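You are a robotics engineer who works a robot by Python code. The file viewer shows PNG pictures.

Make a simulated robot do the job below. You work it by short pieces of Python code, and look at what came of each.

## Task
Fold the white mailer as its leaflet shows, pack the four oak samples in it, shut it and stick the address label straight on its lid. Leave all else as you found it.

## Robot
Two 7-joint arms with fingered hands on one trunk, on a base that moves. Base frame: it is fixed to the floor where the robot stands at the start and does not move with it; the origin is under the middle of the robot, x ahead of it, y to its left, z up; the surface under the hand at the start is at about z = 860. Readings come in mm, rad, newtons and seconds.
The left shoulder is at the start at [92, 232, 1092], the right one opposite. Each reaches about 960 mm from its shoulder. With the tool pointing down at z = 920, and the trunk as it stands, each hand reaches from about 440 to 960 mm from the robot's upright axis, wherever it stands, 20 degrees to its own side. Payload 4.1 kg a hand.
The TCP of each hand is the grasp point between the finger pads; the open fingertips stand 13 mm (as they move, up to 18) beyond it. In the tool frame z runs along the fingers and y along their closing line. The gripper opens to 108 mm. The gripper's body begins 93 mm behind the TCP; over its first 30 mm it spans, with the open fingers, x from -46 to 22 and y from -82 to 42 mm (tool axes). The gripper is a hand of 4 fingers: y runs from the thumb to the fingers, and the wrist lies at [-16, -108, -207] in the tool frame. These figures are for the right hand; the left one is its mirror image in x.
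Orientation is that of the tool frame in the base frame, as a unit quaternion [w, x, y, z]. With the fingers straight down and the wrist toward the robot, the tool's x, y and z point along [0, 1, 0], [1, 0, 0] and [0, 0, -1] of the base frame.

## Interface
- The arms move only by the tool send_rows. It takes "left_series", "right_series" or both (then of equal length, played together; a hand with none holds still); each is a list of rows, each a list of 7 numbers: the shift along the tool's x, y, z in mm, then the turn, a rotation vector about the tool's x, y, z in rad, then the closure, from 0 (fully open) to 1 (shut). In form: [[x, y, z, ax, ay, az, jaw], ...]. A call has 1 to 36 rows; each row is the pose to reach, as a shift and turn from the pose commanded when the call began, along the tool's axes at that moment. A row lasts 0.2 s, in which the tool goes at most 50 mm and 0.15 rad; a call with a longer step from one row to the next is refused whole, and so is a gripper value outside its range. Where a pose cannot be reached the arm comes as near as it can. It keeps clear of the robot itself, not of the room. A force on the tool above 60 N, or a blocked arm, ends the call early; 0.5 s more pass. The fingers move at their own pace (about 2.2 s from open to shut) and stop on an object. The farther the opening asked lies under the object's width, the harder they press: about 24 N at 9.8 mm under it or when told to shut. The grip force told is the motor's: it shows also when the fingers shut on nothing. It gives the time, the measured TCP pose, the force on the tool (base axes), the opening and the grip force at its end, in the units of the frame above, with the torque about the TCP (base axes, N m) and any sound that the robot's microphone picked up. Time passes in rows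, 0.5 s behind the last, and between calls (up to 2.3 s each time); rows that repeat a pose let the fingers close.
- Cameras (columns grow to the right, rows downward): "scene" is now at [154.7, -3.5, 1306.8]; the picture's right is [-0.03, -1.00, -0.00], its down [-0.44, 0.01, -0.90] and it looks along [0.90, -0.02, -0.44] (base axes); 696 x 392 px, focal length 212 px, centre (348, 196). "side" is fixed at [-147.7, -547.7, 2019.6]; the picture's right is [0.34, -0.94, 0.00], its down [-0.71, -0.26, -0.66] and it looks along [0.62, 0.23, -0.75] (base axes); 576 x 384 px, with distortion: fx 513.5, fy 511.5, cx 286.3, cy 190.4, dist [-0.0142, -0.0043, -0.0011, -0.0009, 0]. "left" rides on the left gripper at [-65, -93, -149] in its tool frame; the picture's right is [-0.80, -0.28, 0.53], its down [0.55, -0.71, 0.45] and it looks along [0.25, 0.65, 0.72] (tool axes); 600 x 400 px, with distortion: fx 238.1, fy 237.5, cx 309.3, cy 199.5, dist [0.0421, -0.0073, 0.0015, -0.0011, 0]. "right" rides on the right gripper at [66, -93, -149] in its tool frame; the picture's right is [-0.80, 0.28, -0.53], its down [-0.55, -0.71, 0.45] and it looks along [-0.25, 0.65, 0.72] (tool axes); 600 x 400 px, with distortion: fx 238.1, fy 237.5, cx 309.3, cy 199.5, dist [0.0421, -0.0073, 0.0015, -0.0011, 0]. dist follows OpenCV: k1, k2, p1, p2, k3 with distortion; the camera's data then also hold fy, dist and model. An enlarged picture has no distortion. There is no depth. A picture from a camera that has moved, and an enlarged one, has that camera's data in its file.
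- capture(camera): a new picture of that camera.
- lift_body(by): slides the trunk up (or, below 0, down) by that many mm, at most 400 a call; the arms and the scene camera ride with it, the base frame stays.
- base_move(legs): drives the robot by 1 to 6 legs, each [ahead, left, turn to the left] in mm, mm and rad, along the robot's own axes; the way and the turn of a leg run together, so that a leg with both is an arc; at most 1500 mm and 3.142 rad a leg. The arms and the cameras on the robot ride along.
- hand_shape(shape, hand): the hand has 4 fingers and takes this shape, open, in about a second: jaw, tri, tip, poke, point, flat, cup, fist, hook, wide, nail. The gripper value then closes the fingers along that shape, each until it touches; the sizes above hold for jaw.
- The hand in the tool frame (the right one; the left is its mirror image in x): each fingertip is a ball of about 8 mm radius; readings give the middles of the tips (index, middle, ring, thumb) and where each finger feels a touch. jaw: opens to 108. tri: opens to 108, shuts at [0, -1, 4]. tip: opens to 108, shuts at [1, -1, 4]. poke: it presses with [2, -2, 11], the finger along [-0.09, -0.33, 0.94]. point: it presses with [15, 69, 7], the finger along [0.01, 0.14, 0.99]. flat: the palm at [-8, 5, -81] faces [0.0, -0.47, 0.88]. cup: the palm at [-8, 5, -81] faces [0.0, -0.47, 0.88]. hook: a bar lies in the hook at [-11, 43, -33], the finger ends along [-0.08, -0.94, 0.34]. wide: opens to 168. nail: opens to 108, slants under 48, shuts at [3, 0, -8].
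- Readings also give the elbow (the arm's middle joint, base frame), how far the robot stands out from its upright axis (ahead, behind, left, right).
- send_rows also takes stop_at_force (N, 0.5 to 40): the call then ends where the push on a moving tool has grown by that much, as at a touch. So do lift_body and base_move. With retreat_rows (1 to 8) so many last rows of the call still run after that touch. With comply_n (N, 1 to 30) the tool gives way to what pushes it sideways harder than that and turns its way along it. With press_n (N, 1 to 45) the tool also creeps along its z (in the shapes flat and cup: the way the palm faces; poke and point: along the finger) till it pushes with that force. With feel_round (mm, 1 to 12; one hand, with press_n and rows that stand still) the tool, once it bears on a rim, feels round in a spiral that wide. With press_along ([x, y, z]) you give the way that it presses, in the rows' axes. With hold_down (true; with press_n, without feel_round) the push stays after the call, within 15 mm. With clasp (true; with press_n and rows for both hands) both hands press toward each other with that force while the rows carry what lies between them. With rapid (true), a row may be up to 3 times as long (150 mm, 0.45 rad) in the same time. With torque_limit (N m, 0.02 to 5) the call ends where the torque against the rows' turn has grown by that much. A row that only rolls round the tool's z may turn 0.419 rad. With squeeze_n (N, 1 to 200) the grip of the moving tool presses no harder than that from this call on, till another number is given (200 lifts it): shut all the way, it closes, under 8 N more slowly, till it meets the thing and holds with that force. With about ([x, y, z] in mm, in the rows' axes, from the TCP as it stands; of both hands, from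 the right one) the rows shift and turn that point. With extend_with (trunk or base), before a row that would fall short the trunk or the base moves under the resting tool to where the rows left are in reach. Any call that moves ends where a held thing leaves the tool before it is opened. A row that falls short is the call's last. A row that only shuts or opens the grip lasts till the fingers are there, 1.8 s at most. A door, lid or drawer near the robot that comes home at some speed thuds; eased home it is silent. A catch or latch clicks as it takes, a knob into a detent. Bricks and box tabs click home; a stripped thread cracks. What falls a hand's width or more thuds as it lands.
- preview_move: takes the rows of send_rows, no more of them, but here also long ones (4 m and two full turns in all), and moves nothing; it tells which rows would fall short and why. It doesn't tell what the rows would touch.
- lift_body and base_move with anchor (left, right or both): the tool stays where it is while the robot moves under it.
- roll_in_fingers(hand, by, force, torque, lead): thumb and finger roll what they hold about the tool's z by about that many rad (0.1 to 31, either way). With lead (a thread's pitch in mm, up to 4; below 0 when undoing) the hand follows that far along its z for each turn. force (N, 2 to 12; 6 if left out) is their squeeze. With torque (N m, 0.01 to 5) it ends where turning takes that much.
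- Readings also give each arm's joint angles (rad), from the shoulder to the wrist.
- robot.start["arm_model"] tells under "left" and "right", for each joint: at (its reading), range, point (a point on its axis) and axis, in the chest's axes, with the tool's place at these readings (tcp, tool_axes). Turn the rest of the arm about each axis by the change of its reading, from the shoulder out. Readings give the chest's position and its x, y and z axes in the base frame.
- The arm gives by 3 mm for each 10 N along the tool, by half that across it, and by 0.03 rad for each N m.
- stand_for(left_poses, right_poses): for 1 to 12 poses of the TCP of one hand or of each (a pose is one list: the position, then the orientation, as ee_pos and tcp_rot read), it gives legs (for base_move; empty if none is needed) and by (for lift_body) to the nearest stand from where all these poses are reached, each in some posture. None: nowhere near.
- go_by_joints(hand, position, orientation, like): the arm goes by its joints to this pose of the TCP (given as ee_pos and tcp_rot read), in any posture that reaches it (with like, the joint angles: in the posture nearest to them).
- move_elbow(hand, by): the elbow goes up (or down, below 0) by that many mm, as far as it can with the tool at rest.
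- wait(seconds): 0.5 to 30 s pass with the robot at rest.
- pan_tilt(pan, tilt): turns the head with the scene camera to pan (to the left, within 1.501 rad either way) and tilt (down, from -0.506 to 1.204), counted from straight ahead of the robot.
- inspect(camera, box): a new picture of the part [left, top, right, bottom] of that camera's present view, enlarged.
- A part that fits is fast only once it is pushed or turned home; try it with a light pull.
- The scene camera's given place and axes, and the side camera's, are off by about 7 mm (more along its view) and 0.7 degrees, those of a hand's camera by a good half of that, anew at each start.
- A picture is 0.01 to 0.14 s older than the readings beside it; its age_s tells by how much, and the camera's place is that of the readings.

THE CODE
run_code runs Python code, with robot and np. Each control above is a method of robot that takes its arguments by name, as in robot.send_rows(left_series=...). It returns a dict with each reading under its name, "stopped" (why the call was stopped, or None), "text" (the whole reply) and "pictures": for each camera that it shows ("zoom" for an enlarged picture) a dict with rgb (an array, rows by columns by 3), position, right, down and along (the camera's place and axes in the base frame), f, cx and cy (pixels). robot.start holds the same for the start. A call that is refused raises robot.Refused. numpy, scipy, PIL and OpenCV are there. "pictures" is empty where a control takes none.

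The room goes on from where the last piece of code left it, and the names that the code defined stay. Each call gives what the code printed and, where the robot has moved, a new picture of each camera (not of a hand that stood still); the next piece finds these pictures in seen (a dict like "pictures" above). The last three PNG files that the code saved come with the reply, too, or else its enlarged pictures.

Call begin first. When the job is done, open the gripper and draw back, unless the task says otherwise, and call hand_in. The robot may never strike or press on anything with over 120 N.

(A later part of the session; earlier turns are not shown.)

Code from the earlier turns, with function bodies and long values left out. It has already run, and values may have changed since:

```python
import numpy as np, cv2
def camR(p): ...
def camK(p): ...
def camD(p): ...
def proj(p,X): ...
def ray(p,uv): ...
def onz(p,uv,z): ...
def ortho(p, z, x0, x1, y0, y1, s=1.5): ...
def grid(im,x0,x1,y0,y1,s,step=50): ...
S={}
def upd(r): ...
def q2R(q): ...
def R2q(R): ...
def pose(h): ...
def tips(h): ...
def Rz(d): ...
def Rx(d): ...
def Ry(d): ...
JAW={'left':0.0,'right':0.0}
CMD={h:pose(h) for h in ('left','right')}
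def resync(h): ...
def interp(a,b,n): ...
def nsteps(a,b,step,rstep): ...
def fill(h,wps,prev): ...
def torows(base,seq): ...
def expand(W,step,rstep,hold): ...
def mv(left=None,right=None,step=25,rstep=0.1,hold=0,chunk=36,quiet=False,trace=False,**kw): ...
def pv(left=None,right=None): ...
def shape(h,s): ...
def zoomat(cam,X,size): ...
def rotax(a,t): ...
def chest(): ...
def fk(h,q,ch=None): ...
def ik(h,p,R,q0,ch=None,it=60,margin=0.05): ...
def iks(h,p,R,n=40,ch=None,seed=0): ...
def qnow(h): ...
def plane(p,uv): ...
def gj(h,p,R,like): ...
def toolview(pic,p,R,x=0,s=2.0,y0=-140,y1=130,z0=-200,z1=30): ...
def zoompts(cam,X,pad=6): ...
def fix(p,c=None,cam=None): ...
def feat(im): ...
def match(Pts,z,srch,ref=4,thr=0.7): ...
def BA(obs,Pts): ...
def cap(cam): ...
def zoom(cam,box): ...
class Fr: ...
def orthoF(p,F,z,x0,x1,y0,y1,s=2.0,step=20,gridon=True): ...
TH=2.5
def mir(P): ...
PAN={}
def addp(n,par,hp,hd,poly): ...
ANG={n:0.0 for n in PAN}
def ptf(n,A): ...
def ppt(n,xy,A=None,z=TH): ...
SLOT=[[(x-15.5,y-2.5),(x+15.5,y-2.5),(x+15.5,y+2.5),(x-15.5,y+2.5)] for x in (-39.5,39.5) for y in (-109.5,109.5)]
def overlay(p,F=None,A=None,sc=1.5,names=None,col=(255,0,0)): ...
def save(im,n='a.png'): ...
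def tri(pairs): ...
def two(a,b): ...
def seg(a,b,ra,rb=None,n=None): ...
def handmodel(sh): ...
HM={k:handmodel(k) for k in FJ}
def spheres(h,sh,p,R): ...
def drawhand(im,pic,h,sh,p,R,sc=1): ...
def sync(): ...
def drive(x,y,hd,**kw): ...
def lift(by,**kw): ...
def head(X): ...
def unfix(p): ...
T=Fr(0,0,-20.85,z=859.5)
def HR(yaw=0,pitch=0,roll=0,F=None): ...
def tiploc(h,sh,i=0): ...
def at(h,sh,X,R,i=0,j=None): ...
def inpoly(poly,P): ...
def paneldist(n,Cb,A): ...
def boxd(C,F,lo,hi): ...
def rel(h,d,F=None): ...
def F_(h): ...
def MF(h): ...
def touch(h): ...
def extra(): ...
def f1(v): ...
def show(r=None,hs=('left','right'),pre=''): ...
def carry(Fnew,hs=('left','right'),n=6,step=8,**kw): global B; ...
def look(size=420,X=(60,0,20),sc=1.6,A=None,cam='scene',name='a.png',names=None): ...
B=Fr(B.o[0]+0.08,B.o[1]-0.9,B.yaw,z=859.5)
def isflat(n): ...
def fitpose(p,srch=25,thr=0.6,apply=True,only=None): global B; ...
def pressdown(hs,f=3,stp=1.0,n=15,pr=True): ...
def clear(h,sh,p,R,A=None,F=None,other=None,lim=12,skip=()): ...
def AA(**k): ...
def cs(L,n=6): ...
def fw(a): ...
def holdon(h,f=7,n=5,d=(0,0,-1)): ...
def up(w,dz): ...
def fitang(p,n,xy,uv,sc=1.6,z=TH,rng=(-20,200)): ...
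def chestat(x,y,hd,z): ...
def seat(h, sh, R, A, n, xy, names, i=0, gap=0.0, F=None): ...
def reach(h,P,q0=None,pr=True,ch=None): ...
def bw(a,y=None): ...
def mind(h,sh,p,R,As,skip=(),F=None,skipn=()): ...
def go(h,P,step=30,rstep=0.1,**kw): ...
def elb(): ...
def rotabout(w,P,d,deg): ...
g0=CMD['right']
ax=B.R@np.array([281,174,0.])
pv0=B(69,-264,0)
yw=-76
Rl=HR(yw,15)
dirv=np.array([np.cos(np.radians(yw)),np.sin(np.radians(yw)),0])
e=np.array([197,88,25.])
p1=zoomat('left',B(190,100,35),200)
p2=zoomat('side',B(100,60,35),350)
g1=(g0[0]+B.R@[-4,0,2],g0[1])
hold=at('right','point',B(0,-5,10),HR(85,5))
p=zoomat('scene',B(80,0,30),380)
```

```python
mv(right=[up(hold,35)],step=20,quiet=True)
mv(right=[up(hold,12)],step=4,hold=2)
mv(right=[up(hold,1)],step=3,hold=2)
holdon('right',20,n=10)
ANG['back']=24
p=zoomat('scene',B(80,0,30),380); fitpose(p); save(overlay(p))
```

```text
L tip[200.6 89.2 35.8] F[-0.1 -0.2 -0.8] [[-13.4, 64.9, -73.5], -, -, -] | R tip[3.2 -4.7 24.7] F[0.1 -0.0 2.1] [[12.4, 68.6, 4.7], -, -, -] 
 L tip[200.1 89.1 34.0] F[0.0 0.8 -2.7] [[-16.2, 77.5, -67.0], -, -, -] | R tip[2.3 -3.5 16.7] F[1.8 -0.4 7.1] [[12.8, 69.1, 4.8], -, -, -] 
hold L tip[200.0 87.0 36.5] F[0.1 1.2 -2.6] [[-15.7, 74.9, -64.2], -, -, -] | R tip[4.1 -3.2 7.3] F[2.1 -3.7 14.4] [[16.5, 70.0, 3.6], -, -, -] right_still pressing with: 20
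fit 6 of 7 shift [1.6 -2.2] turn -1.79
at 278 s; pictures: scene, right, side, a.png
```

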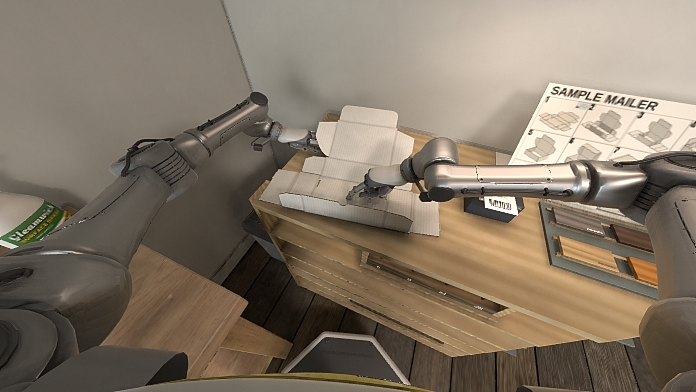

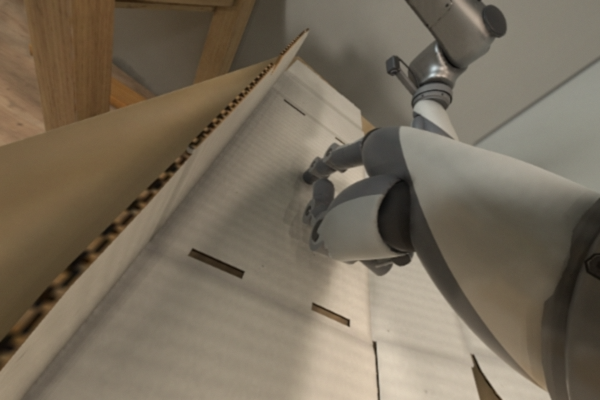

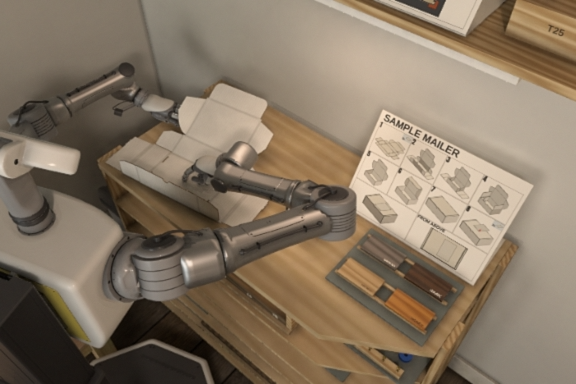

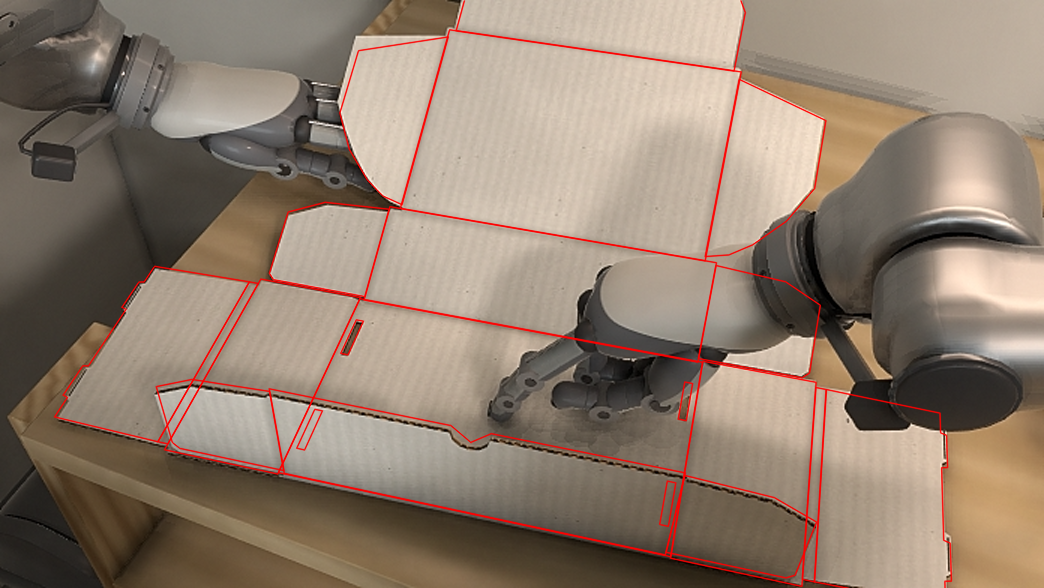

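```python
def bw(a):
    A=AA(back=a); r=np.interp(a,[25,45,70],[125,112,110])
    R=HR(np.interp(a,[25,45,70,90,130],[-78,-90,-99,-102,-98]),np.interp(a,[25,40,70,90,130],[26,32,22,15,10]),np.interp(a,[25,50,100],[5,18,12]))
    return seat('left','flat',R,A,'lid',(74.5+r,np.interp(a,[25,60,90,110],[85,65,30,10])),['lid','back','dustL','beL'])
P=[]
for a in (27,35,45,60,75,88):
    w=bw(a); P.append(w); A=AA(back=a)
    print(a,cs(clear('left','flat',*w[:2],A=A,other=('right','point',*pose('right')),lim=8),8),' || ',cs(clear('right','point',*pose('right'),A=A,lim=15,skip=('tip0','f0'))))
_=reach('left',P)
```

```text
27 th/table:-7.0 tip3/table:-6.0 f1/dustL:0.0 f0/dustL:0.3 palm/dustL:7.9  ||  th/base:14.3
35 f0/dustL:0.0 f1/dustL:1.0 palm/dustL:6.5 th/table:7.3  ||  th/base:14.3
45 f0/dustL:0.1 f1/dustL:3.1 palm/dustL:3.2  ||  th/base:14.3
60 palm/dustL:0.0 f0/dustL:6.5  ||  th/base:14.3
75 palm/dustL:0.0 f0/dustL:5.2 f0/lid:6.8  ||  th/base:14.3
88 tip0/lid:0.0 f0/lid:0.9 palm/dustL:1.4 f0/dustL:4.4  ||  palm/lid:14.2 th/base:14.3
   ik 0.0 0.0 [ 1.07  0.58 -0.8   0.71  2.22 -1.23 -1.6 ] elbow T [422. 638. 194.] wrist T [738. 728.  95.]
   ik 0.0 0.0 [ 1.05  0.6  -0.76  0.75  2.25 -1.25 -1.66] elbow T [416. 643. 191.] wrist T [735. 727.  98.]
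   ik 0.0 0.0 [ 1.04  0.63 -0.75  0.85  2.26 -1.25 -1.71] elbow T [407. 654. 191.] wrist T [733. 723. 111.]
   ik 0.1 0.0 [ 1.08  0.68 -0.8   0.96  2.23 -1.26 -1.66] elbow T [405. 665. 211.] wrist T [740. 711. 155.]
   ik 0.2 0.0 [ 1.11  0.76 -0.87  1.17  2.21 -1.25 -1.54] elbow T [393. 684. 232.] wrist T [734. 683. 200.]
   ik 0.1 0.0 [ 1.12  0.84 -0.92  1.38  2.17 -1.2  -1.42] elbow T [377. 702. 249.] wrist T [716. 654. 230.]
at 278 s; pictures: none, as the robot has not moved
```

```python
def bw(a):
    A=AA(back=a); r=np.interp(a,[25,45,70],[125,112,110])
    R=HR(np.interp(a,[28,45,65,90,130],[-82,-97,-106,-105,-98]),np.interp(a,[28,45,70,90,130],[24,33,25,15,10]),np.interp(a,[28,50,100],[3,12,12]))
    return seat('left','flat',R,A,'lid',(74.5+r,np.interp(a,[25,65,90,110],[86,84,60,10])),['lid','back','dustL','beL'])
P=[]
for a in (29,37,45,58,72,86):
    w=bw(a); P.append(w); A=AA(back=a)
    print(a,cs(clear('left','flat',*w[:2],A=A,other=('right','point',*pose('right')),lim=8),8))
_=reach('left',P)
for w in P[:4]: go('left',[w],step=4,rstep=0.04,hold=3)
ANG['back']=58
p=zoomat('scene',B(60,0,90),420); fitpose(p); save(overlay(p))
```

```text
29 f0/dustL:0.0 th/table:0.2 tip3/table:1.2 f1/dustL:1.9 palm/dustL:5.8
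37 f0/dustL:0.1 f1/dustL:4.5 palm/dustL:7.5
45 f0/dustL:-0.0 f0/lid:3.2 tip0/lid:4.1 tip0/dustL:6.0 f1/dustL:7.2
58 f0/dustL:-0.0 tip0/lid:0.4 f0/lid:0.6 tip0/dustL:4.2 palm/dustL:5.9
72 tip0/lid:-0.0 f0/lid:1.1 f0/dustL:2.4 palm/dustL:4.4
86 tip0/lid:0.0 f0/lid:1.7 f0/dustL:5.1 palm/dustL:7.5
   ik 1.0 0.0 [ 1.16  0.37 -0.2   0.36  1.58 -1.55 -1.68] elbow T [469. 578. 212.] wrist T [759. 733. 110.]
   ik 11.6 0.01 [ 1.25  0.36 -0.11  0.17  1.56 -1.65 -1.86] elbow T [484. 569. 245.] wrist T [756. 734. 115.]
   ik 16.0 0.01 [ 1.25  0.36 -0.04  0.17  1.55 -1.74 -1.93] elbow T [483. 572. 246.] wrist T [756. 736. 115.]
   ik 0.7 0.0 [ 1.21  0.38 -0.09  0.36  1.57 -1.8  -1.86] elbow T [476. 578. 232.] wrist T [771. 734. 149.]
   ik 0.2 0.0 [ 1.03  0.39 -0.05  0.86  1.55 -1.86 -1.59] elbow T [442. 593. 167.] wrist T [762. 717. 184.]
   ik 0.0 0.0 [ 0.92  0.4  -0.07  1.22  1.52 -1.87 -1.38] elbow T [415. 601. 132.] wrist T [735. 688. 223.]
 L tip[200.4 85.6 35.0] F[1.3 0.5 -1.8] [[-16.2, 58.1, -75.5], -, -, -] | R tip[1.4 -1.9 7.9] F[1.5 -3.5 19.2] [[17.6, 69.5, 5.2], -, -, -] right_still pressing with: 20
PREVIEW left hand would fall short: row 1 (row 1: the arm is stretched; short by 15.0 mm and 0.122 rad; the last pose is in reach with the trunk moved by -50.0 mm; with extend_with the robot looks for a place from which the rows are in reach)
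left fingertips at the last pose, as now bent (base frame): [[919.0, 152.0, 915.0], [942.0, 137.0, 916.0], [966.0, 143.0, 917.0], [927.0, 197.0, 891.0]]
Traceback (most recent call last):
  File "code51", line 11, in <module>
    for w in P[:4]: go('left',[w],step=4,rstep=0.04,hold=3)
                    ~~^^^^^^^^^^^^^^^^^^^^^^^^^^^^^^^^^^^^^
  File "code43", line 5, in go
    if 'every row is in reach' not in t: print('PREVIEW',t); raise RuntimeError('not reachable')
                                                             ^^^^^^^^^^^^^^^^^^^^^^^^^^^^^^^^^^^
RuntimeError: not reachable
at 280 s; pictures: scene, left, side
```

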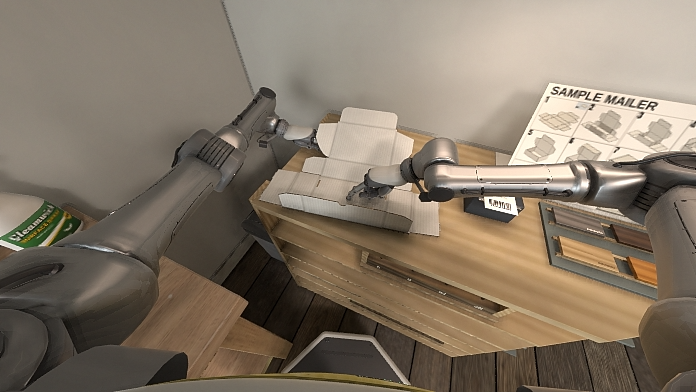

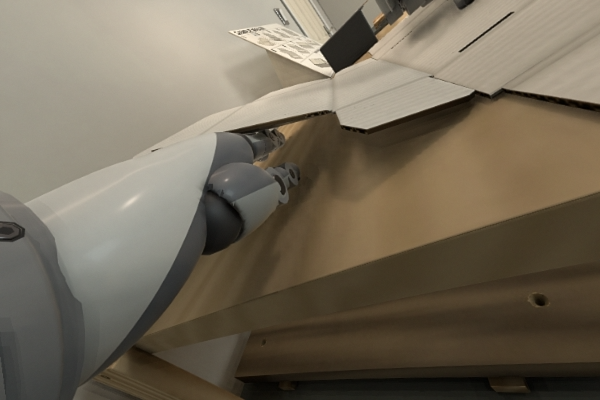

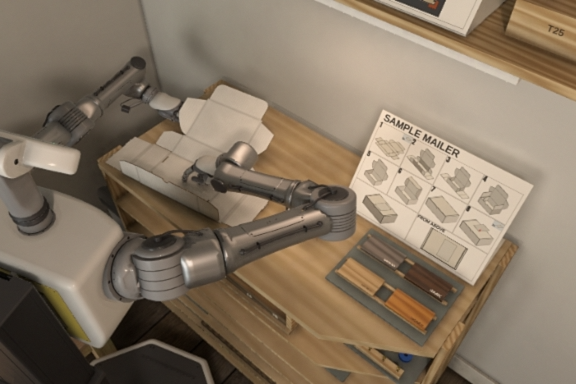

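```python
lift(-110,anchor='both'); show(); elb(); resync('left'); resync('right')
holdon('right',20)
_=reach('left',P[1:])
for w in P[1:4]: go('left',[w],step=4,rstep=0.04,hold=3)
ANG['back']=58; head(B(0,0,60))
p=zoomat('scene',B(60,0,90),420); fitpose(p); save(overlay(p))
```

```text
chest [186.5, 94.6, 1062.2] None
 L tip[199.3 86.4 36.9] F[1.6 0.7 -1.1] [[-16.4, 77.3, -67.8], -, -, -] | R tip[1.0 -1.9 7.9] F[2.1 -0.3 18.7] [[17.0, 69.7, 5.4], -, -, -] right_still pressing with: 20
elbows T [429. 637.  96.] [ 654. -186.  236.] [ 1.084  0.553 -0.358  0.894  1.805 -1.517 -1.274] [ 1.346  1.086 -1.347  2.229  1.442 -0.639  0.124]
hold L tip[198.4 86.0 32.6] F[0.6 0.3 -1.6] [[-17.0, 75.3, -66.0], -, -, -] | R tip[1.2 -1.7 8.2] F[1.7 -1.3 20.2] [[16.5, 68.0, 4.7], -, -, -] right_still pressing with: 20
   ik 0.2 0.0 [ 1.14  0.52 -0.32  0.75  1.86 -1.61 -1.44] elbow T [443. 625. 113.] wrist T [767. 740. 111.]
   ik 0.1 0.0 [ 1.17  0.5  -0.28  0.66  1.91 -1.7  -1.54] elbow T [451. 618. 123.] wrist T [772. 742. 109.]
   ik 0.1 0.0 [ 1.17  0.54 -0.31  0.78  1.91 -1.75 -1.51] elbow T [446. 628. 128.] wrist T [772. 734. 148.]
   ik 0.2 0.0 [ 1.14  0.58 -0.33  0.98  1.92 -1.76 -1.41] elbow T [432. 643. 122.] wrist T [762. 717. 184.]
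   ik 0.2 0.0 [ 1.09  0.65 -0.36  1.26  1.89 -1.7  -1.25] elbow T [410. 665. 114.] wrist T [735. 688. 224.]
 L tip[181.8 85.0 51.1] F[2.0 0.2 -1.4] [[-17.2, 75.7, -62.1], -, -, -] | R tip[1.1 -1.5 8.2] F[1.8 -0.3 19.8] [[16.8, 70.2, 5.4], -, -, -] right_still pressing with: 20
 L tip[162.2 83.7 70.4] F[2.5 0.2 -1.3] [[-17.3, 92.9, -46.2], -, -, -] | R tip[1.2 -1.6 8.4] F[1.3 -0.4 20.4] [[16.4, 68.9, 4.3], -, -, -] right_still pressing with: 20
 L tip[138.7 84.0 90.2] F[1.8 0.2 -1.7] [[-19.2, 93.9, -45.9], -, -, -] | R tip[0.1 -1.0 8.9] F[1.4 -0.6 19.9] [[16.6, 69.7, 4.3], -, -, -] right_still pressing with: 20
fit 7 of 9 shift [-0.2 -0.3] turn -0.10
at 291 s; pictures: scene, right, left, side, a.png
```

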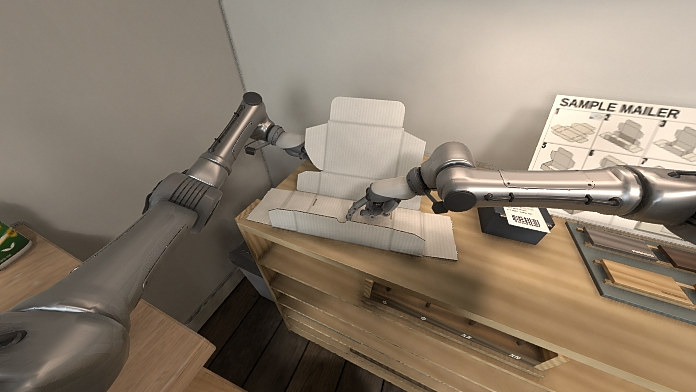

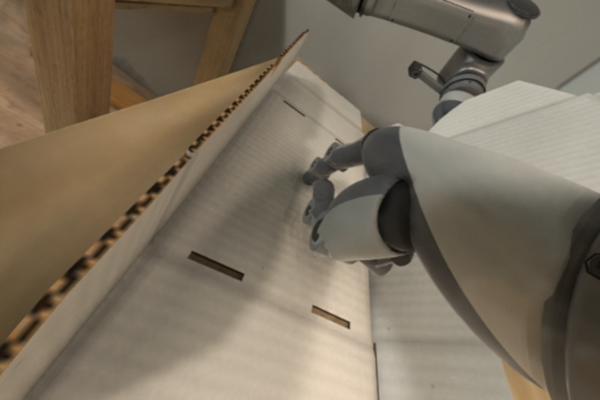

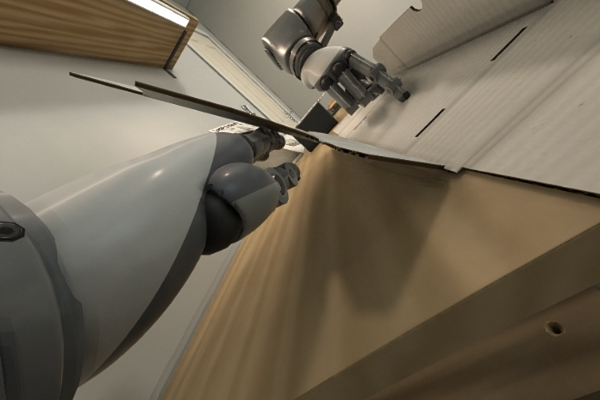

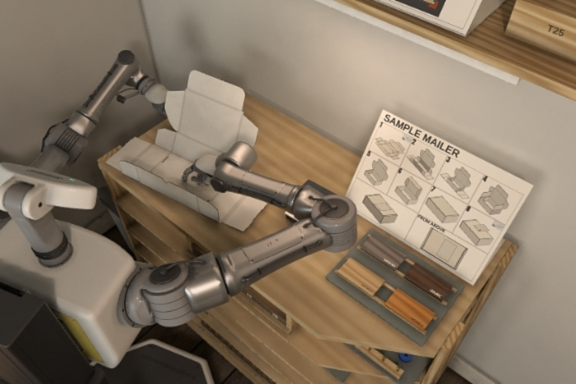

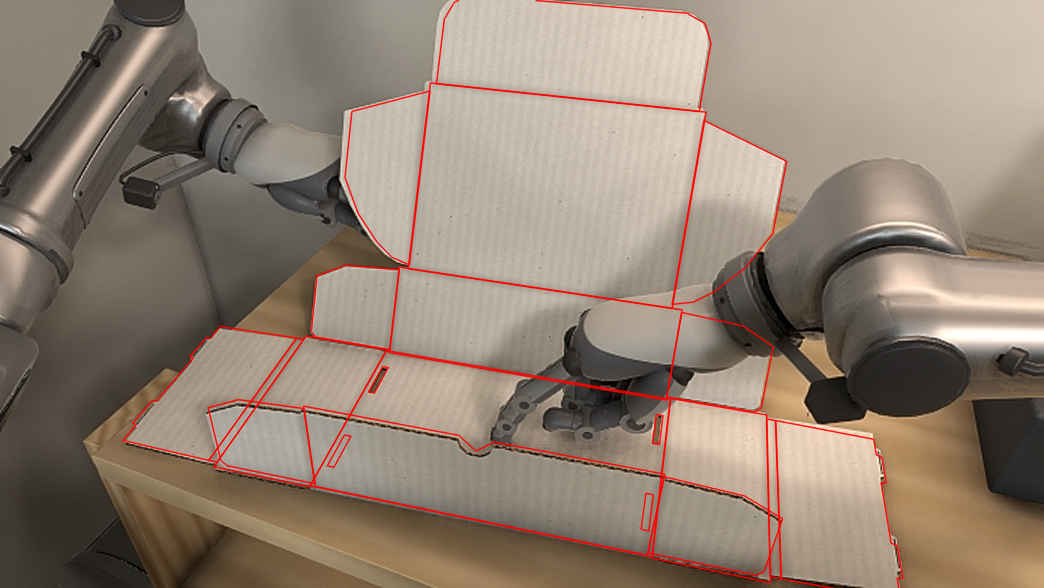

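```python
for a in (72,84): go('left',[bw(a)],step=5,rstep=0.04,hold=3)
go('left',[bw(70),bw(55)],step=6,hold=3)
hold2=at('right','point',B(0,-140,10),HR(85,15))
for a in (90,110,125,138): print(a,cs(clear('right','point',*hold2[:2],A=AA(back=a),lim=15,skip=('tip0',))))
for a in (100,115,128,138): print(a,cs(clear('left','flat',*bw(a)[:2],A=AA(back=a),other=('right','point',*hold2[:2]),lim=8)))
_=reach('right',[hold2])
```

```text
L tip[115.9 76.6 101.2] F[1.6 0.3 -1.0] [[-20.3, 94.3, -43.4], -, -, -] | R tip[0.4 -0.7 8.8] F[1.4 0.3 19.6] [[17.0, 68.6, 4.8], -, -, -] right_still pressing with: 20
 L tip[94.2 64.8 109.2] F[1.5 0.9 -0.5] [[-20.3, 94.6, -40.9], -, -, -] | R tip[0.4 -0.7 8.9] F[0.9 -0.1 20.0] [[17.0, 69.0, 5.2], -, -, -] right_still pressing with: 20
 L tip[147.6 85.5 81.4] F[0.3 0.0 -0.5] - | R tip[0.4 -0.7 8.8] F[1.4 0.1 19.5] [[17.0, 70.0, 5.3], -, -, -] right_still pressing with: 20
90 f0/soR:9.1 th/siR:9.3 tip3/siR:10.3 th/stR:11.2 f0/table:11.6 th/table:11.8
110 f2/beR:7.5 f0/soR:9.1 th/siR:9.3 tip3/siR:10.3 th/stR:11.2 f0/table:11.6
125 f2/beR:0.5 f0/soR:9.1 th/siR:9.3 f1/beR:10.1 tip3/siR:10.3 th/stR:11.2
138 f1/beR:0.5 f2/beR:2.5 f0/soR:9.1 th/siR:9.3 tip3/siR:10.3 th/stR:11.2
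100 tip0/lid:-0.0 f0/lid:2.5 tip3/lid:7.5
115 tip0/lid:-0.0 tip3/lid:3.0 f0/lid:3.4 th/lid:7.5
128 tip0/lid:0.0 tip3/lid:0.0 th/lid:3.8 f0/lid:4.2
138 tip3/lid:0.0 tip0/lid:1.5 th/lid:3.6 f0/lid:6.3
   ik 0.0 0.0 [ 1.16  1.46 -1.25  2.29  1.93 -0.5  -0.48] elbow T [ 570. -307.  256.] wrist T [709.  -6. 164.]
at 299 s; pictures: scene, left, side
```

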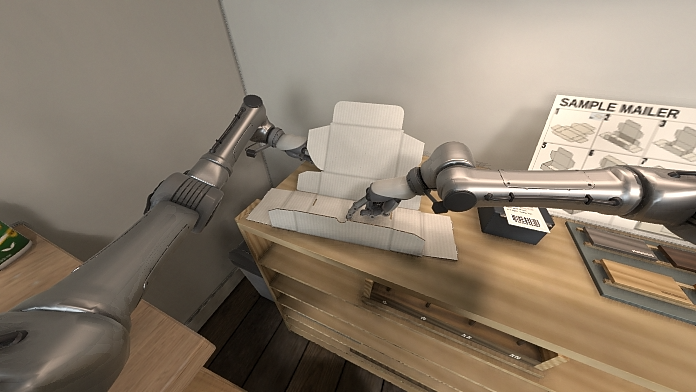

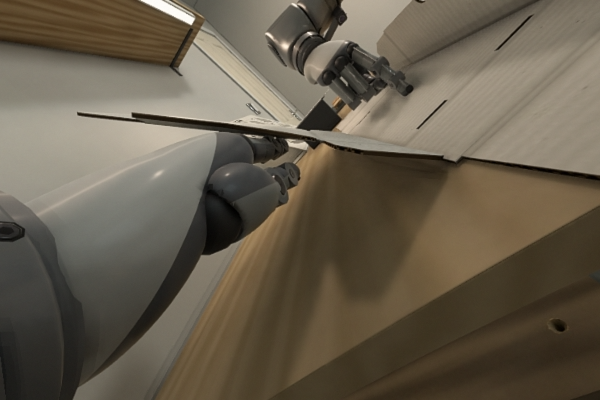

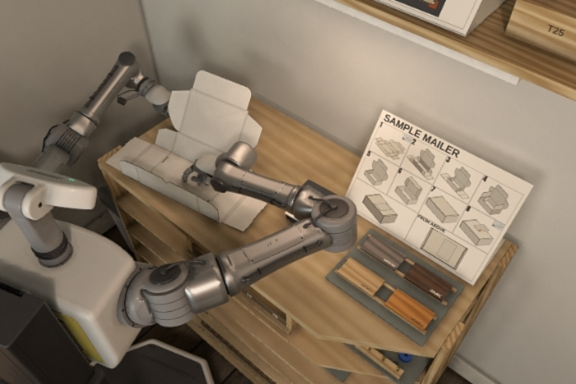

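```python
hold2=at('right','point',B(-14,-143,10),HR(85,13))
for a in (125,138): print(a,cs(clear('right','point',*hold2[:2],A=AA(back=a),lim=15,skip=('tip0',))))
mv(right=[rel('right',[0,0,25])],step=8,quiet=True)
go('right',[up(hold2,20),up(hold2,1)],step=15,hold=1); holdon('right',24,n=10)
ANG['back']=55; p=zoomat('scene',B(60,0,90),420); fitpose(p)
go('left',[bw(65),bw(80),bw(92)],step=6,hold=3)
for a in (104,115,125): go('left',[bw(a)],step=5,rstep=0.04,hold=3)
ANG['back']=125; p=zoomat('scene',B(20,0,90),420); save(overlay(p))
```

```text
125 f2/beR:9.0 f0/soR:9.3 th/siR:11.5 f0/table:11.8 tip3/siR:12.5 th/table:14.0
138 f2/beR:4.7 f0/soR:9.3 th/siR:11.5 f0/table:11.8 tip3/siR:12.5 th/table:14.0
  !! right err 9.3 0.052
 L tip[147.3 85.2 84.7] F[0.1 -0.3 0.4] [[-18.2, 90.3, -49.2], -, -, -] | R tip[-13.2 -144.5 11.2] F[1.0 -0.3 0.6] - 
hold L tip[146.4 85.2 85.3] F[0.2 -0.1 -0.3] [[-18.1, 88.3, -52.5], -, -, -] | R tip[-11.7 -138.7 9.0] F[0.4 -4.5 17.0] [[15.2, 71.7, 1.4], -, -, -] right_still pressing with: 24
fit 4 of 4 shift [-9.9 -1.2] turn 3.33
 L tip[79.1 58.2 111.6] F[1.9 0.2 -0.5] [[-20.0, 105.6, -30.1], -, -, -] | R tip[-11.2 -137.3 8.4] F[-0.1 5.4 25.1] [[15.0, 66.3, 3.6], -, -, -] right_still pressing with: 24
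 L tip[54.8 27.0 111.8] F[1.5 0.4 0.3] [[-19.0, 106.9, -29.0], -, -, -] | R tip[-11.0 -138.3 9.0] F[0.4 4.8 25.1] [[15.2, 66.8, 2.8], -, -, -] right_still pressing with: 24
 L tip[34.0 13.0 102.5] F[1.1 0.4 0.9] [[-18.8, 104.3, -24.0], -, -, -] | R tip[-11.1 -138.0 9.3] F[0.3 5.8 24.1] [[15.0, 67.2, 4.8], -, -, -] right_still pressing with: 24
 L tip[16.1 12.0 94.3] F[1.3 -0.2 0.7] [[-18.8, 103.1, -23.0], -, -, [-19.3, 55.0, -19.4]] | R tip[-12.4 -137.2 5.9] F[0.7 4.2 24.4] [[15.7, 65.8, 4.4], -, -, -] right_still pressing with: 24
at 318 s; pictures: scene, right, left, side, a.png
```

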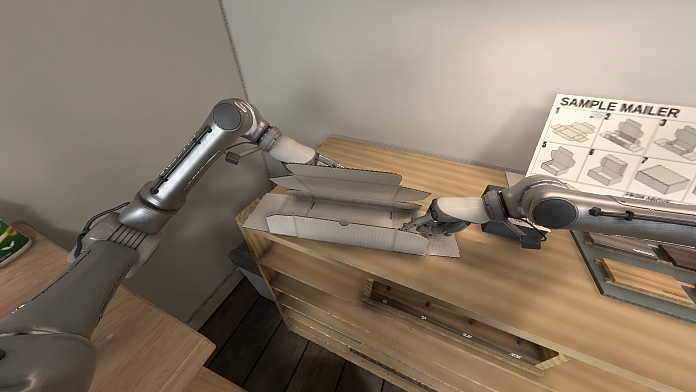

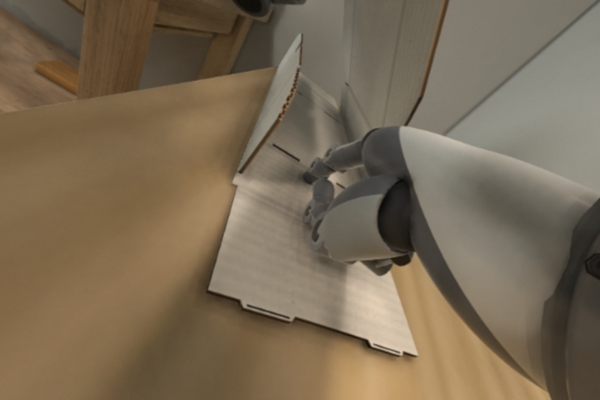

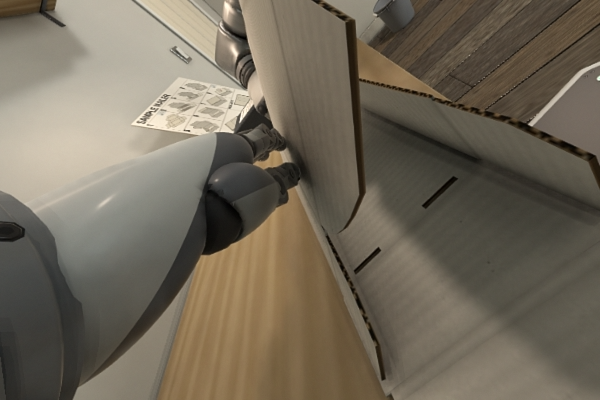

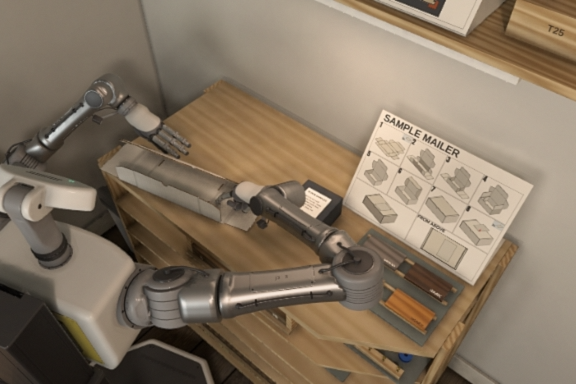

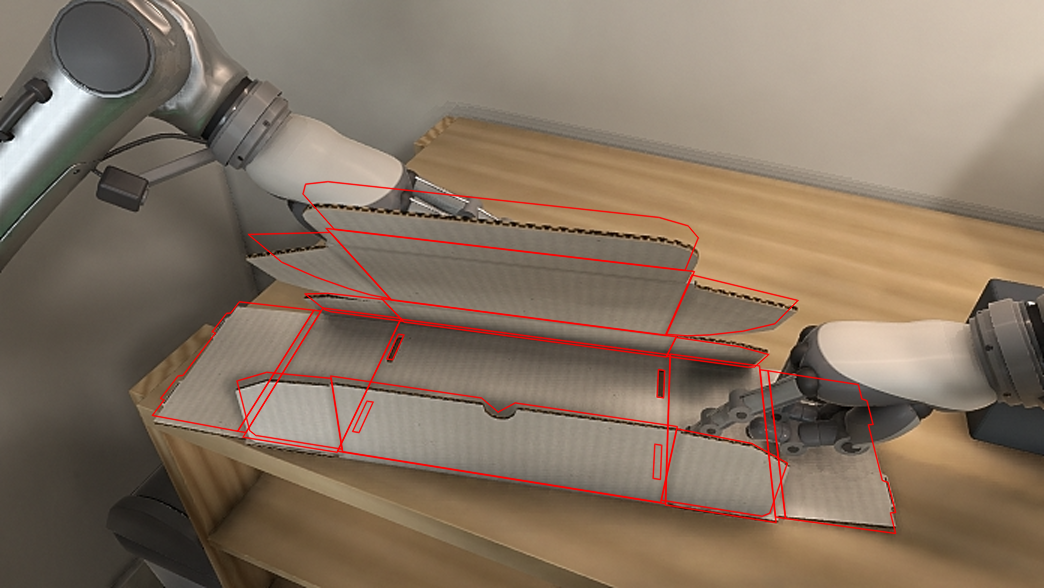

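```python
go('left',[bw(112),bw(98),bw(84),bw(70)],step=6,hold=3)
ANG['back']=84; ANG['front']=91
p=zoomat('scene',B(40,0,110),460); fitpose(p); pl=cap('left')
save(overlay(p)); save(overlay(pl,sc=1.7),'b.png')
```

```text
L tip[119.7 79.6 100.2] F[-0.1 0.1 -0.1] - | R tip[-12.8 -137.0 5.6] F[0.8 4.8 23.9] [[15.1, 67.0, 3.9], -, -, -] right_still pressing with: 24
fit 7 of 7 shift [-1.1 -0.6] turn 0.65
at 324 s; pictures: scene, right, left, side, a.png, b.png
```

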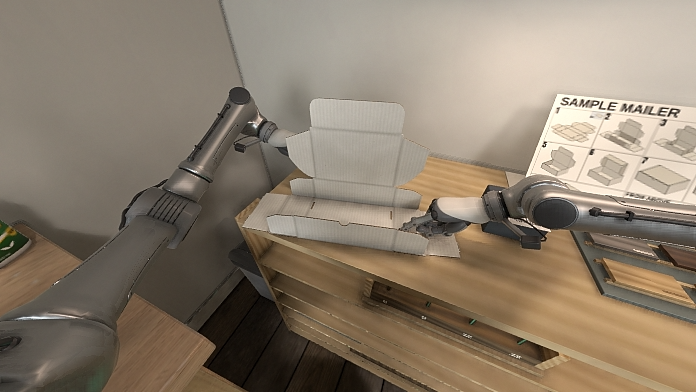

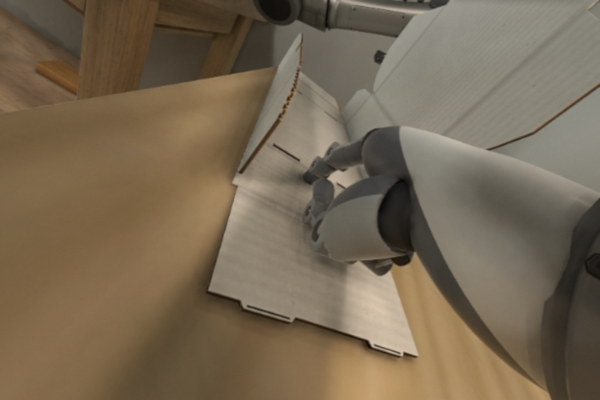

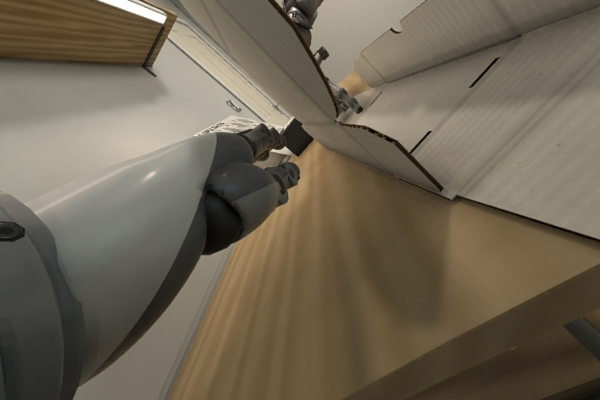

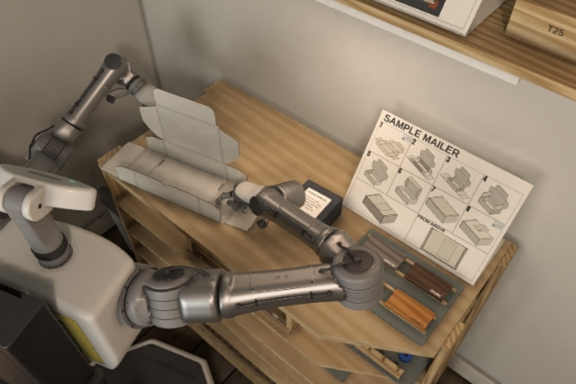

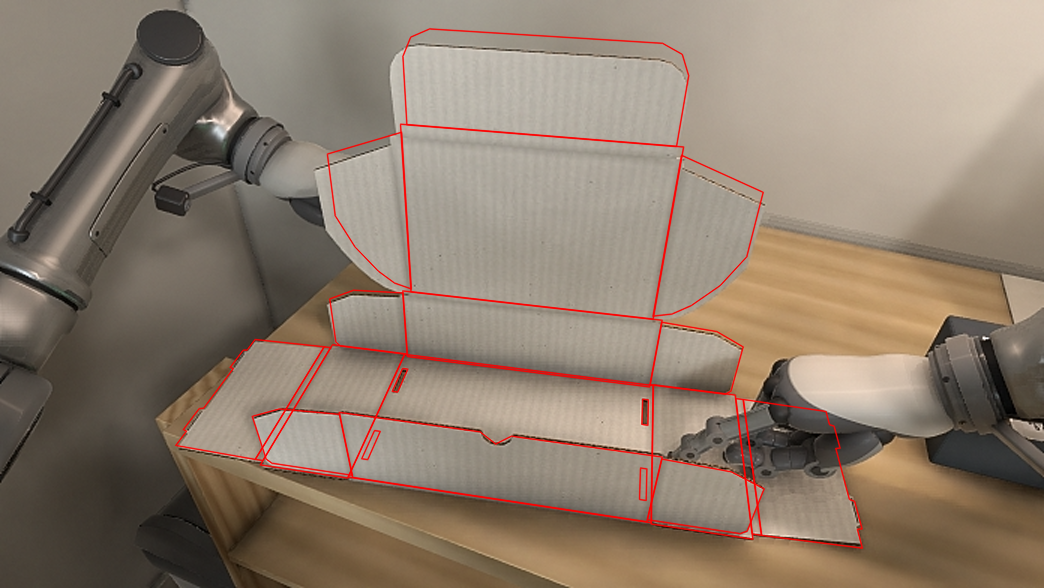

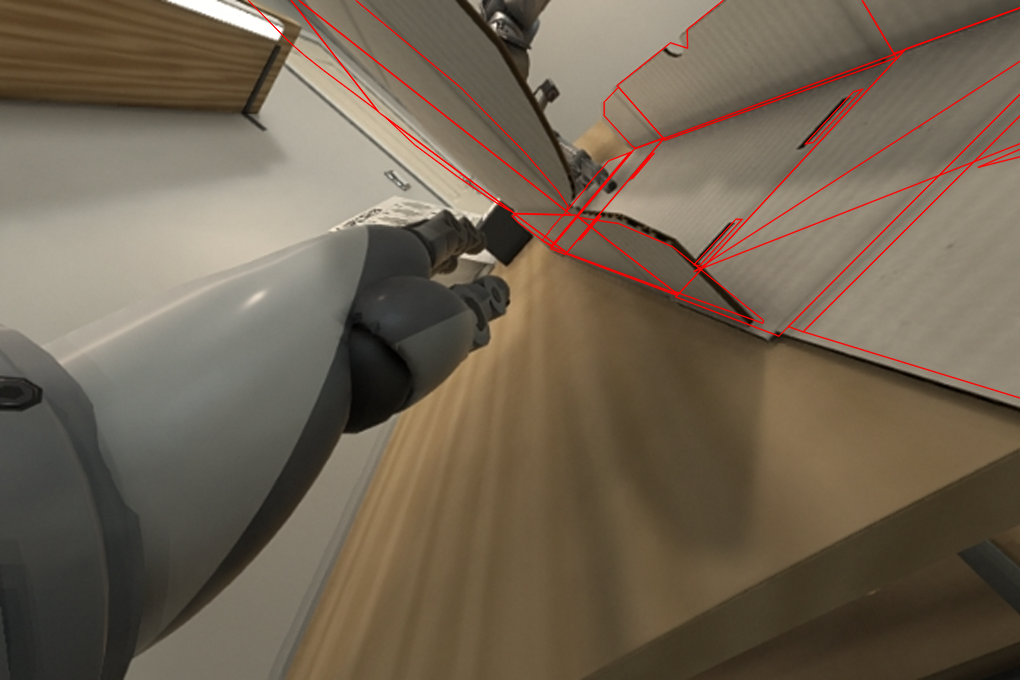

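```python
from scipy.ndimage import map_coordinates
from scipy.optimize import minimize
def edgesamples(n):
    P=PAN[n]['poly']; pts=[];tan=[]
    for a,b in zip(P,np.roll(P,-1,0)):
        L=np.linalg.norm(b-a); k=int(L/4)
        for t in (np.arange(k)+0.5)/max(k,1): pts.append(a+(b-a)*t); tan.append((b-a)/L)
    if n=='base':
        for s in SLOT:
            for t in np.linspace(-14,14,10):
                c=np.mean(s,0); pts+= [c+[t,2.5],c+[t,-2.5]]; tan+=[(1,0),(1,0)]
    return np.array(pts),np.array(tan,float)
ES={n:edgesamples(n) for n in PAN}
def visible(pic,F,A,Xb,own):
    o=F.inv(pic['position']); vis=np.ones(len(Xb),bool)
    for n in PAN:
        if n==own: continue
        R,t=ptf(n,A); ol=(o-t)@R; xl=(Xb-t)@R; d=xl-ol; s=(TH/2-ol[2])/(d[:,2]+1e-9); hit=ol+d*s[:,None]
        vis&=~((s>0)&((1-s)*np.linalg.norm(d,axis=1)>4)&inpoly(PAN[n]['poly'],hit[:,:2]))
    Xw=F(Xb); d=Xw-pic['position']; L=np.linalg.norm(d,axis=1); d/=L[:,None]
    for C,r in pic.get('occ',[]):
        v=C-pic['position']; s=d@v.T; dd=(v*v).sum(1)[None]-s*s; vis&=~((dd<(r+1.5)**2)&(s<L[:,None])&(s>25)).any(1)
    return vis
def occl():
    out=[]
    for h in ('left','right'):
        sh=S[h+'_shape']; sh=sh if sh in HM else 'jaw'
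        C,r,_=spheres(h,sh,*pose(h)); out.append((C,r)); pts=fk(h,qnow(h))[2]
        M=np.array(seg(pts[3],pts[5],55,50,12)+seg(pts[1],pts[3],60,60,10)); out.append((M[:,:3],M[:,3]))
    return out
def shots(cams=('scene','side'),X=(20,0,90),size=430):
    out=[]
    for c in cams:
        if c in ('left','right'):
            p=zoom(c,[0,0,330,400] if c=='right' else [270,0,600,400])
        else: p=zoomat(c,B(X),size)
        p['occ']=occl(); out.append(p)
    return out
def prep(p,sig):
    k=('g',sig)
    if k not in p:
        g=np.log(p['rgb'].astype(np.float32)+15); g=cv2.GaussianBlur(g,(0,0),0.7)
        gx=cv2.Sobel(g,cv2.CV_32F,1,0)/8; gy=cv2.Sobel(g,cv2.CV_32F,0,1)/8
        J=[(gx*gx).sum(2),(gx*gy).sum(2),(gy*gy).sum(2)]; m=np.sqrt(J[0]+J[2])+1e-6; w=np.minimum(m,0.06)/0.06/m**2
        p[k]=[cv2.GaussianBlur(j*w,(0,0),sig) for j in J]
    return p[k]
def desc(n): return [m for m in PAN if m==n or (PAN[m]['par'] and n in anc(m))]
def anc(m): return [] if PAN[m]['par'] is None else [PAN[m]['par']]+anc(PAN[m]['par'])
def score(pics,F,A,names,sig,VIS):
    s=0
    for ip,p in enumerate(pics):
        J=prep(p,sig)
        for n in names:
            v=VIS[ip,n]
            if not v.any(): continue
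            pts,tan=ES[n]; a=proj(p,F(ppt(n,pts[v],A,z=TH/2))); b=proj(p,F(ppt(n,pts[v]+tan[v],A,z=TH/2))); t=b-a; l=np.linalg.norm(t,axis=1)+1e-9; nx,ny=-t[:,1]/l,t[:,0]/l
            j=[map_coordinates(q,[a[:,1],a[:,0]],order=1) for q in J]; s+=(j[0]*nx*nx+2*j[1]*nx*ny+j[2]*ny*ny-0.5*(j[0]*ny*ny-2*j[1]*nx*ny+j[2]*nx*nx)).sum()
    return s
def fitall(pics,free,rng=15,posefit=True,prng=6):
    global B
    def vis(A): return {(ip,n):visible(p,B,A,ppt(n,ES[n][0],A,z=TH/2),n) for ip,p in enumerate(pics) for n in PAN}
    def fp(sig,names,V,r):
        global B
        mk=lambda x:Fr(*B(x[0],x[1],0)[:2],B.yaw+x[2]/2,z=B.o[2])
        s=minimize(lambda x:-score(pics,mk(x),ANG,names,sig,V),np.zeros(3),method='Nelder-Mead',options=dict(initial_simplex=np.vstack([np.zeros(3),np.eye(3)*r]),xatol=0.1,fatol=0.05)); B=mk(s.x); return s.x*[1,1,.5]
    tot=np.zeros(3)
    for it,(sig,r,st) in enumerate([(3,rng,1.5),(1.5,5,1),(1.0,2.5,0.5)]):
        V=vis(ANG)
        if posefit:
            fixed=[n for n in PAN if not any(m in free for m in [n]+anc(n))] if it==0 else list(PAN)
            if it==0: tot+=fp(6,fixed,V,prng)
            tot+=fp(sig,fixed,V,2 if it==0 else 1)
        for n in [m for m in PAN if m in free]:
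            names=[m for m in desc(n) if m==n or it==2 or not any(k in free for k in ([m]+anc(m))[:anc(m).index(n)+1]) or m[:2] in ('fe','be') and abs(ANG[m])<20]
            c=ANG[n]+np.arange(-r,r+0.01,st); sc=[score(pics,B,AA(**{n:a}),names,sig,V) for a in c]; ANG[n]=float(c[int(np.argmax(sc))])
    print('pose',f1(tot),{n:round(ANG[n],1) for n in free})
def overlay(p,F=None,A=None,sc=1.5,names=None,col=(255,0,0)):
    F=F or B; A=A or ANG; im=cv2.resize(np.ascontiguousarray(p['rgb']),None,fx=sc,fy=sc,interpolation=cv2.INTER_CUBIC)
    for n in (names or PAN):
        X=ppt(n,ES[n][0],A,z=TH/2); v=visible(p,F,A,X,n)
        for u in (proj(p,F(X[v]))+0.5)*sc-0.5:
            if np.abs(u).max()<3000: cv2.circle(im,(int(u[0]*16),int(u[1]*16)),12,col,-1,cv2.LINE_AA,4)
    return im
def both(pics,sc=1.25,name='a.png'):
    ims=[overlay(p,sc=sc) for p in pics]; h=min(i.shape[0] for i in ims); save(np.hstack([i[:h] for i in ims]),name)
pics=shots(); ANG.update(back=88,lid=3)
import time; t0=time.time(); fitall(pics,['front','back','lid','dustL','dustR']); print(time.time()-t0); both(pics)
```

```text
pose [0.4 -0.2 0.3] {'front': 91.5, 'back': 91.0, 'lid': 1.0, 'dustL': 5.0, 'dustR': 0.0}
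3.893599271774292
at 324 s; pictures: a.png
```

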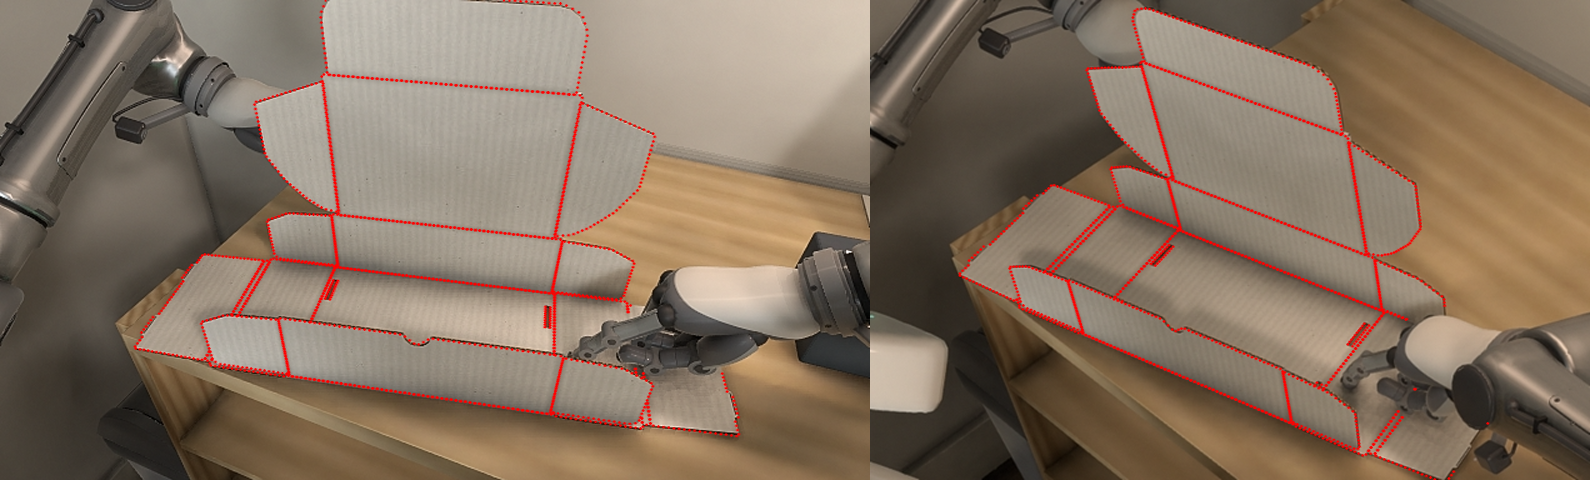

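```python
def ear(n,a,zc=36,r=53):
    h='left' if n[-1]=='L' else 'right'; s=1 if h=='left' else -1; A=AA(**{n:a})
    if n[0]=='f': R=HR(-s*np.interp(a,[0,60,100,140],[45,70,90,100]),np.interp(a,[0,140],[10,10])); x=-74.5-zc
    else: R=HR(-s*np.interp(a,[0,45,90,140],[100,90,72,60]),np.interp(a,[0,90,140],[18,15,12])); x=74.5+zc
    return seat(h,'point',R,A,n,(x,s*(113+r)),[n])
holdR=at('right','point',B(-15,-15,10),HR(88,3))
print('hold',cs(clear('right','point',*holdR[:2],lim=15,skip=('tip0',))))
for n in ('feL','beL'):
    P=[]
    for a in (-15,0,30,60,90,115,138):
        w=ear(n,a); P.append(w); A=AA(**{n:max(a,0)}); 
        if n=='beL': A['feL']=95
        print(n,a,cs(clear('left','point',*w[:2],A=A,other=('right','point',*holdR[:2]),lim=12),8))
    _=reach('left',P,q0=qnow('left'))
```

```text
hold f0/base:10.0 f0/table:12.5
feL -15 
feL 0 tip0/feL:0.0 f0/feL:2.3
feL 30 tip0/feL:0.0 f0/feL:3.3
feL 60 tip0/feL:-0.0 f0/feL:4.0
feL 90 tip0/feL:-0.0 f0/feL:4.2
feL 115 tip0/feL:-0.0 f0/feL:4.1
feL 138 tip0/feL:0.0 f0/feL:3.6
   ik 10.7 0.03 [-0.37  2.38  0.21  2.46  2.81 -0.04 -0.86] elbow T [120. 685. 459.] wrist T [346. 632. 211.]
   ik 2.0 0.01 [-0.38  2.4   0.21  2.46  2.81 -0.01 -0.86] elbow T [126. 681. 463.] wrist T [348. 630. 211.]
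   ik 0.0 0.0 [-0.72  2.28  0.59  2.25  2.68 -0.3  -0.92] elbow T [138. 720. 412.] wrist T [407. 664. 210.]
   ik 0.0 0.0 [-1.08  2.34  0.98  2.01  2.75 -0.55 -1.14] elbow T [183. 729. 382.] wrist T [472. 678. 209.]
   ik 12.4 0.07 [-1.1   2.49  1.04  1.87  2.81 -0.72 -1.31] elbow T [237. 707. 391.] wrist T [529. 655. 226.]
   ik 30.5 0.1 [-1.1   2.52  1.08  1.87  2.81 -0.78 -1.38] elbow T [244. 702. 393.] wrist T [538. 637. 235.]
   ik 42.5 0.12 [-1.1   2.52  1.11  1.9   2.81 -0.8  -1.42] elbow T [244. 702. 394.] wrist T [537. 623. 240.]
beL -15 
beL 0 tip0/beL:0.0 f0/beL:1.8
beL 30 tip0/beL:-0.0 f0/beL:3.8
beL 60 tip0/beL:-0.0 f0/beL:4.8
beL 90 tip0/beL:-0.0 f0/beL:5.1
beL 115 tip0/beL:-0.0 f0/beL:4.6
beL 138 tip0/beL:-0.0 f0/beL:3.8 palm/dustL:8.1 f2/dustL:8.8
   ik 0.1 0.0 [ 1.01  0.74 -0.34  1.19  1.94 -1.8  -1.18] elbow T [374. 692. 101.] wrist T [701. 763. 180.]
   ik 0.0 0.0 [ 0.97  0.77 -0.33  1.26  1.96 -1.79 -1.15] elbow T [360. 700.  95.] wrist T [687. 764. 180.]
   ik 0.2 0.0 [ 0.84  0.86 -0.28  1.53  1.97 -1.66 -0.98] elbow T [309. 725.  74.] wrist T [634. 753. 183.]
   ik 0.1 0.0 [ 0.7   0.94 -0.25  1.81  1.91 -1.47 -0.76] elbow T [259. 741.  61.] wrist T [579. 725. 187.]
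   ik 0.0 0.0 [ 0.6   1.   -0.25  2.07  1.75 -1.27 -0.46] elbow T [220. 751.  57.] wrist T [529. 681. 191.]
   ik 0.1 0.0 [ 0.6   1.01 -0.31  2.18  1.6  -1.21 -0.25] elbow T [221. 751.  57.] wrist T [517. 645. 197.]
   ik 0.0 0.0 [ 0.64  0.99 -0.37  2.24  1.45 -1.2  -0.06] elbow T [234. 747.  57.] wrist T [515. 614. 202.]
at 324 s; pictures: none, as the robot has not moved
```

```python
def armclear(h,q,ch=None):
    pts=fk(h,q,ch)[2]; M=np.array(seg(pts[3],pts[5],58,50,8)+seg(pts[1],pts[3],60,58,6)); C,r=M[:,:3],M[:,3]
    D={'table':boxd(C,T,(500,-480,-800),(1080,650,0)),'disp':boxd(C,T,(735,-100,0),(880,35,80)),'bench':boxd(C,T,(-900,450,-800),(285,1000,21)),'spray':boxd(C,T,(140,860,0),(280,1000,300)),'mug':boxd(C,T,(-270,540,0),(-140,670,130)),
       'leaflet':boxd(C,T,(880,-500,0),(1080,-40,340)),'tray':boxd(C,T,(650,-480,0),(890,-170,30)),'shelf':boxd(C,T,(800,-900,590),(1100,900,700)),'wall':boxd(C,T,(1090,-2000,-900),(1200,2000,2000))}
    return min((float((d-r).min()),n) for n,d in D.items())
def go(h,P,step=30,rstep=0.1,lim=20,**kw):
    P=P if isinstance(P,list) else [P]; Fl=fill(h,P,(CMD[h][0],CMD[h][1],JAW[h]))
    t=robot.preview_move(**{h+'_series':torows(CMD[h],Fl)})['text']
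    if 'every row is in reach' not in t: print('PREVIEW',t); raise RuntimeError('not reachable')
    m=min(armclear(h,o[2]) for o in reach(h,Fl,pr=False))
    if m[0]<lim: raise RuntimeError(f'arm too close {m}')
    r=mv(**{h:P},step=step,rstep=rstep,**kw); m=armclear(h,qnow(h))
    if m[0]<40: print('   arm near',m)
    return r
def elbow(h,by):
    r=upd(robot.move_elbow(hand=h,by=by)); print(h,'elbow T',np.round(T.inv(S[h+'_elbow'])),qnow(h),extra())
go('left',[(CMD['left'][0]+B.R@[5,70,10],HR(-98,20))],step=15)
mv(right=[rel('right',[0,0,25])],step=8,quiet=True)
go('right',[rel('right',[0,-10,60])],step=15)
lift(140,anchor='both'); sync(); elbow('left',150); elb()
head(B(0,0,50))
```

```text
L tip[143.1 140.9 106.7] F[0.0 -0.2 -0.3] - | R tip[-14.0 -136.6 5.9] F[0.8 1.6 23.6] [[14.6, 66.7, 3.8], -, -, -] right_still pressing with: 24
  !! right err 7.7 0.061
 L tip[143.8 138.1 105.9] F[-0.4 -0.1 0.8] - | R tip[-12.6 -147.7 77.4] F[0.7 0.1 -1.0] - 
chest [187.0, 95.0, 1196.8] None
left elbow T [446. 640. 318.] [ 1.354  0.663 -1.447  0.51   2.71  -1.581 -1.82 ] left hand out of reach, approached as far as the arm can: row 1
elbows T [446. 640. 318.] [ 572. -311.  368.] [ 1.354  0.663 -1.447  0.51   2.71  -1.581 -1.82 ] [ 1.068  1.426 -1.346  2.309  1.705 -0.424 -0.412]
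at 334 s; pictures: scene, right, left, side
```

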